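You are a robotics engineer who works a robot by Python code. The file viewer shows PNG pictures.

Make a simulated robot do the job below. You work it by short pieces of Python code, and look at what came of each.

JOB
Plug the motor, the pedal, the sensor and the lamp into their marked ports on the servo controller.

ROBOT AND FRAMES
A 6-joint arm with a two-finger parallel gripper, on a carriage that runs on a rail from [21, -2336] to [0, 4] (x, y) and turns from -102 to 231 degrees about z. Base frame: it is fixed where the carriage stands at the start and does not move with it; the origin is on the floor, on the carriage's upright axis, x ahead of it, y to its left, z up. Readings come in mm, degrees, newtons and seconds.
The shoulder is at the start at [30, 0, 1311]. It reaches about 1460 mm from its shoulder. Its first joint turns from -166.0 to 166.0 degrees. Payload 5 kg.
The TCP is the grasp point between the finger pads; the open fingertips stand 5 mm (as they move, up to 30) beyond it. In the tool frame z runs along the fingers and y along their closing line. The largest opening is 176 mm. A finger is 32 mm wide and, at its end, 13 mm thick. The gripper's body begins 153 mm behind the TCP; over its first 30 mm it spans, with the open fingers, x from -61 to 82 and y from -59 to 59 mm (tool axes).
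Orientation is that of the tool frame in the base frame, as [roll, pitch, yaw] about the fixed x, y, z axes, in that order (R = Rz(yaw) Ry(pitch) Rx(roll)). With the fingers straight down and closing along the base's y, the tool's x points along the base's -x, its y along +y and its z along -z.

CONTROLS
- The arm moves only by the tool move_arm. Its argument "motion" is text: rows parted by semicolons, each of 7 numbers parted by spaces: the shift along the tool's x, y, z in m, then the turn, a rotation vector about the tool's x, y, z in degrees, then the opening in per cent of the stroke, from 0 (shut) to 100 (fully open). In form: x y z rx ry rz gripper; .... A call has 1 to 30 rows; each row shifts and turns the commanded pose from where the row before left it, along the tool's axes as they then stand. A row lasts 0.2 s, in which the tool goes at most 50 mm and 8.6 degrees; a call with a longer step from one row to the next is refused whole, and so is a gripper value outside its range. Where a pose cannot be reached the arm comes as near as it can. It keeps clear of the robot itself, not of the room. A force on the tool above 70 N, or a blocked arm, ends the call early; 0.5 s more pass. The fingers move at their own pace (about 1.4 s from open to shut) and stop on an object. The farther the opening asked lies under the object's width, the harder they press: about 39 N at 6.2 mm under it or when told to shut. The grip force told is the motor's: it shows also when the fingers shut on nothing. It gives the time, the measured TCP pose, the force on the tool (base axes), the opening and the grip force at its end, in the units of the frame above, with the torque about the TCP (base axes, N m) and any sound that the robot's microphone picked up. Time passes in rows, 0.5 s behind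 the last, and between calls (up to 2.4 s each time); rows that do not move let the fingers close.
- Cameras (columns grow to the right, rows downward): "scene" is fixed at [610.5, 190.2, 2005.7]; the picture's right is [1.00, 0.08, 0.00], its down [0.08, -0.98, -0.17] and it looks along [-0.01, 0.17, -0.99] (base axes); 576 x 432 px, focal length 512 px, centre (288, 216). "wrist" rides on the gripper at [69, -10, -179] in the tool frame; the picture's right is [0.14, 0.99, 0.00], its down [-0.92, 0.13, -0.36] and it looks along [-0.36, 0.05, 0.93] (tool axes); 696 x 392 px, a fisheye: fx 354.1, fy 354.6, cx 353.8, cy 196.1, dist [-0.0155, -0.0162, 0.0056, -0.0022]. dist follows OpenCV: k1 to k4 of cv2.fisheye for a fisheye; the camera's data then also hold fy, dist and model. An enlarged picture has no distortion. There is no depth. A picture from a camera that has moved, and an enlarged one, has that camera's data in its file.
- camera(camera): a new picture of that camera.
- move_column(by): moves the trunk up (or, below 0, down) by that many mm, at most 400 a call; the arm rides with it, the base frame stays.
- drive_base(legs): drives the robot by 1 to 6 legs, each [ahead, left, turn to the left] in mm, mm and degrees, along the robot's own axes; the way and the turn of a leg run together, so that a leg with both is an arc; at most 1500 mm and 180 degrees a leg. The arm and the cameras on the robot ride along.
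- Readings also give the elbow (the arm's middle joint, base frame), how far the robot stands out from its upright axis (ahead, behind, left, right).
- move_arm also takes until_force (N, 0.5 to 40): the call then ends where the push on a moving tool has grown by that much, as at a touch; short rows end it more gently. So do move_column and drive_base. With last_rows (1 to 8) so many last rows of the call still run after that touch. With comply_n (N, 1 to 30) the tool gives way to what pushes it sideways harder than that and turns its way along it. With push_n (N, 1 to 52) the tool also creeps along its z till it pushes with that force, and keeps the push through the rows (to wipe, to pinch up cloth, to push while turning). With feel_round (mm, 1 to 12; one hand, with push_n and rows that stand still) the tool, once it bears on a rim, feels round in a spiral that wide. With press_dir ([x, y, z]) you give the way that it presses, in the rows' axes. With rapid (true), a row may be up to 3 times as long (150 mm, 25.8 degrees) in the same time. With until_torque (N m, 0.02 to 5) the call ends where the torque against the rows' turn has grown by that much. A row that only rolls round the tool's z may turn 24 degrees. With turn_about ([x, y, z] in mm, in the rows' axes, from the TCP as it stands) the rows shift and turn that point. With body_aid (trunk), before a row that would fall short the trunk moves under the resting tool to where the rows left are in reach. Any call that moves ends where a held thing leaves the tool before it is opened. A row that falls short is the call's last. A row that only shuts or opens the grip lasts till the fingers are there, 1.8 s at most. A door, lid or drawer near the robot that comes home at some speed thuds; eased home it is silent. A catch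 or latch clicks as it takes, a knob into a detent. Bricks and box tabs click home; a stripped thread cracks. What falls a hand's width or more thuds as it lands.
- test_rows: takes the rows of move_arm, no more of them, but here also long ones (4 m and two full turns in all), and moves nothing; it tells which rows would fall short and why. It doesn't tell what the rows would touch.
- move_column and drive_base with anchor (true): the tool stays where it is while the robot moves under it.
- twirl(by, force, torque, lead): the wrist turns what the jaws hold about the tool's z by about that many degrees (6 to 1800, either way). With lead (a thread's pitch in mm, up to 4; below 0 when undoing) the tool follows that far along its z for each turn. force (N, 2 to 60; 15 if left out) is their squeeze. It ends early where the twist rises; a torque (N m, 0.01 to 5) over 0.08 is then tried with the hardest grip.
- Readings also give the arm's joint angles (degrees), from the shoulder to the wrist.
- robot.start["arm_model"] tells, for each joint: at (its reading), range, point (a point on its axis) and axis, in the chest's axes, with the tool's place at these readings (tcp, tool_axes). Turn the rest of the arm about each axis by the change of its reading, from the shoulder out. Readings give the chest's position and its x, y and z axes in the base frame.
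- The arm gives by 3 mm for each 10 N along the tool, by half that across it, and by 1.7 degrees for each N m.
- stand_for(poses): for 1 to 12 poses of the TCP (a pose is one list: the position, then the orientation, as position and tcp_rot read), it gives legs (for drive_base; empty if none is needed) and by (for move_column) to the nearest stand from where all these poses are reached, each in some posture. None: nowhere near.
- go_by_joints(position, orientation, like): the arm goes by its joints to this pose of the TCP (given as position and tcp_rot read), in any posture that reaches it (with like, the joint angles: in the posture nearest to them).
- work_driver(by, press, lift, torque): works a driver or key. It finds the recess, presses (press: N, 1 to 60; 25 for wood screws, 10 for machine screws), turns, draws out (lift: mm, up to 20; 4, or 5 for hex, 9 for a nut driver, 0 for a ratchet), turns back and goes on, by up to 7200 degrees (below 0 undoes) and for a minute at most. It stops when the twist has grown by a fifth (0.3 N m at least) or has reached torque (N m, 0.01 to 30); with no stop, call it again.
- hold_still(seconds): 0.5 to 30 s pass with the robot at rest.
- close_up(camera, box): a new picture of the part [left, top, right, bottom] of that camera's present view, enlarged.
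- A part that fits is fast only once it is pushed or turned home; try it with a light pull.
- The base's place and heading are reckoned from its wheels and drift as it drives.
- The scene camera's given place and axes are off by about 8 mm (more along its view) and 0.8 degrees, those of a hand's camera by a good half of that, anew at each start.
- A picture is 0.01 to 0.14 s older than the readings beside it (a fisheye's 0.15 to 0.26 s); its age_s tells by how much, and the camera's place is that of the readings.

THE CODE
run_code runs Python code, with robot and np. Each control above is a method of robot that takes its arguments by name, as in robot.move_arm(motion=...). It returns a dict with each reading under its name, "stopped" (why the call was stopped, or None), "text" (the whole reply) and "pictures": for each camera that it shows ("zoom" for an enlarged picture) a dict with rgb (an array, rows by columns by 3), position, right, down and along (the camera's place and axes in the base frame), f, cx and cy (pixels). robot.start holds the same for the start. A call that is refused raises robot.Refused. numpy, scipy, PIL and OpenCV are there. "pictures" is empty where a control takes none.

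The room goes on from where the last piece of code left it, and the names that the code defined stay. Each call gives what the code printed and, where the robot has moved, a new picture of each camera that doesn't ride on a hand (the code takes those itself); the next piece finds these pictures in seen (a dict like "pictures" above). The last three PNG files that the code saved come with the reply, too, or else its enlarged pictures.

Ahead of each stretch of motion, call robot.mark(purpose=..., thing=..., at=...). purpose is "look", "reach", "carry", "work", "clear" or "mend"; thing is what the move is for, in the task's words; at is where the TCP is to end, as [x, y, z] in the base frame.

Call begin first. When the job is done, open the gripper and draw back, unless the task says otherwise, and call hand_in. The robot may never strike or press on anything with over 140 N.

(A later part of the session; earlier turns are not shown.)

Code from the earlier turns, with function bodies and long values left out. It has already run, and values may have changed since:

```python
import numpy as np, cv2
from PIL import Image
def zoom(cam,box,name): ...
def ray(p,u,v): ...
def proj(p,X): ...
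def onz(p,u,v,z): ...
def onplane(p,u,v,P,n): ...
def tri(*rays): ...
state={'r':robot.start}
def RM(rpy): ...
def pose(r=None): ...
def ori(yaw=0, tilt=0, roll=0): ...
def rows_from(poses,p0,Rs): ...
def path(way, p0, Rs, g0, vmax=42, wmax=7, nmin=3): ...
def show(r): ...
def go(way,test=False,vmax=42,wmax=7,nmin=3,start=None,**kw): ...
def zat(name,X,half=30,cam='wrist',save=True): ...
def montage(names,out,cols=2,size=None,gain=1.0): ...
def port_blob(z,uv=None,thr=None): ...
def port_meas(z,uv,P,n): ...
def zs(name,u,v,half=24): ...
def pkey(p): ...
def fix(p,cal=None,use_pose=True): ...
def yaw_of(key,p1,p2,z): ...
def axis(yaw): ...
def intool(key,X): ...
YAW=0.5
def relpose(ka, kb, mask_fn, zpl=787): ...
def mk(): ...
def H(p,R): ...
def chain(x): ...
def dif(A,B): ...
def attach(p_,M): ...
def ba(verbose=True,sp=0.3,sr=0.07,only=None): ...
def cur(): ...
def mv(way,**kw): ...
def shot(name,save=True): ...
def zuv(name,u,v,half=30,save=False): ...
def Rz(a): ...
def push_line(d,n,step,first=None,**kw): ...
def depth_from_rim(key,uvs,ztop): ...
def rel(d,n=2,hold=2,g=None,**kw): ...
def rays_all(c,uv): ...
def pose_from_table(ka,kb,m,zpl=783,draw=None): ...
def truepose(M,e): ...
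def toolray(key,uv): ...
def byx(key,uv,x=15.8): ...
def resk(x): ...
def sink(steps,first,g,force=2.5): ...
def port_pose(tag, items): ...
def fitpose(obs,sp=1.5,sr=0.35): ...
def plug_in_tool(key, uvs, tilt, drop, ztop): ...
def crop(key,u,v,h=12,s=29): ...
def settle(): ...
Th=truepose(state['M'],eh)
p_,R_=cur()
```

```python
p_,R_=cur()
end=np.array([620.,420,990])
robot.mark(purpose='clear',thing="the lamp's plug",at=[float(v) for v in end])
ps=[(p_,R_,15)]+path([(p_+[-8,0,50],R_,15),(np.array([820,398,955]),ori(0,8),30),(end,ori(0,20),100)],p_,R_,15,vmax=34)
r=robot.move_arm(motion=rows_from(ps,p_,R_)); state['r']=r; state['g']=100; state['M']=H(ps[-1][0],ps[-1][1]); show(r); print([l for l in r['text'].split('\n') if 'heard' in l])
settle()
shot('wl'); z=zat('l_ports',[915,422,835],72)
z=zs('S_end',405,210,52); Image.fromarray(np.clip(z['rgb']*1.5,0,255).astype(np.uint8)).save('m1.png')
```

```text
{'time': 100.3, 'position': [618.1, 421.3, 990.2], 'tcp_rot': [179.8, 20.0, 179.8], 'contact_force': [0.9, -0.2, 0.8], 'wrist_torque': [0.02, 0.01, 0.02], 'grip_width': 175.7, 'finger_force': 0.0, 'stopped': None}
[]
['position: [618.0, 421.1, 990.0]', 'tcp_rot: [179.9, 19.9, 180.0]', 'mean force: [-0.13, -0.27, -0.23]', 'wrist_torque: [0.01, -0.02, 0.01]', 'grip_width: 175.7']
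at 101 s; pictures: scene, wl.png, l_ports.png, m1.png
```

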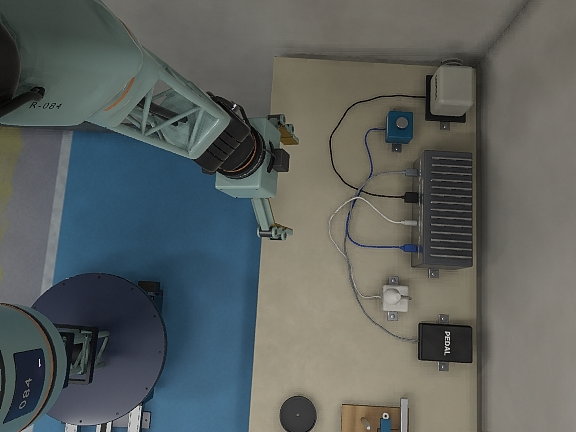

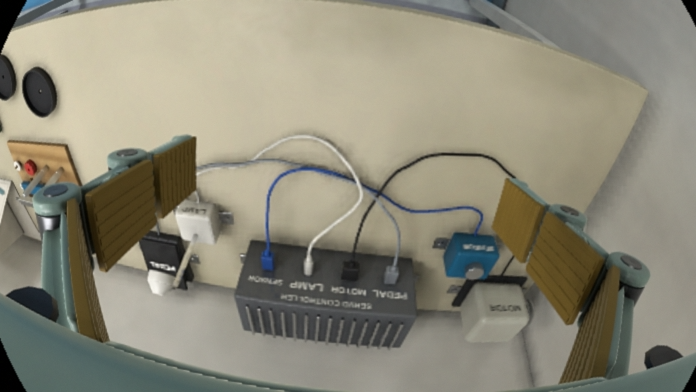

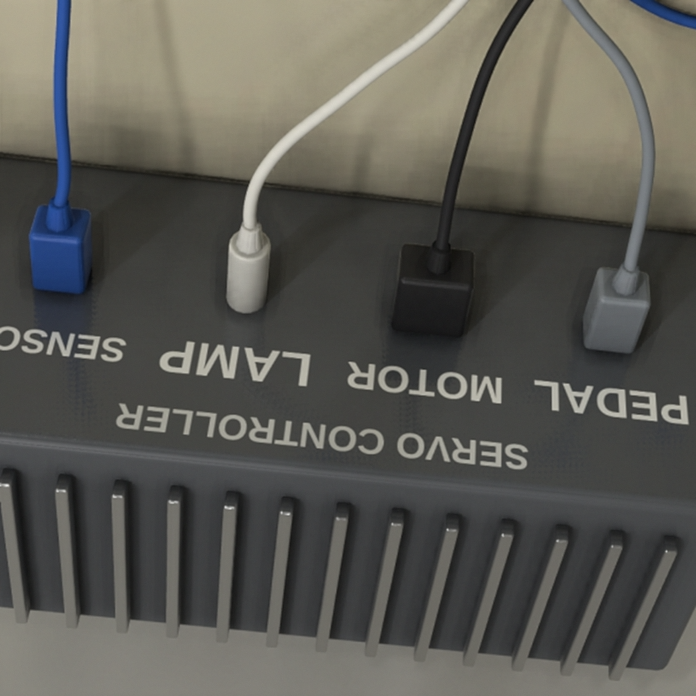

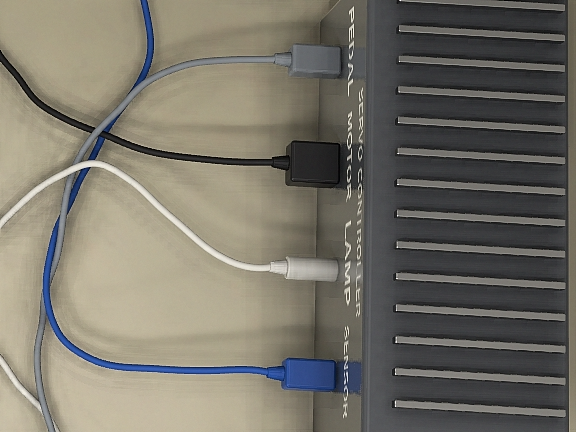

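Request:
hand_in()

```text
Handed in.
```

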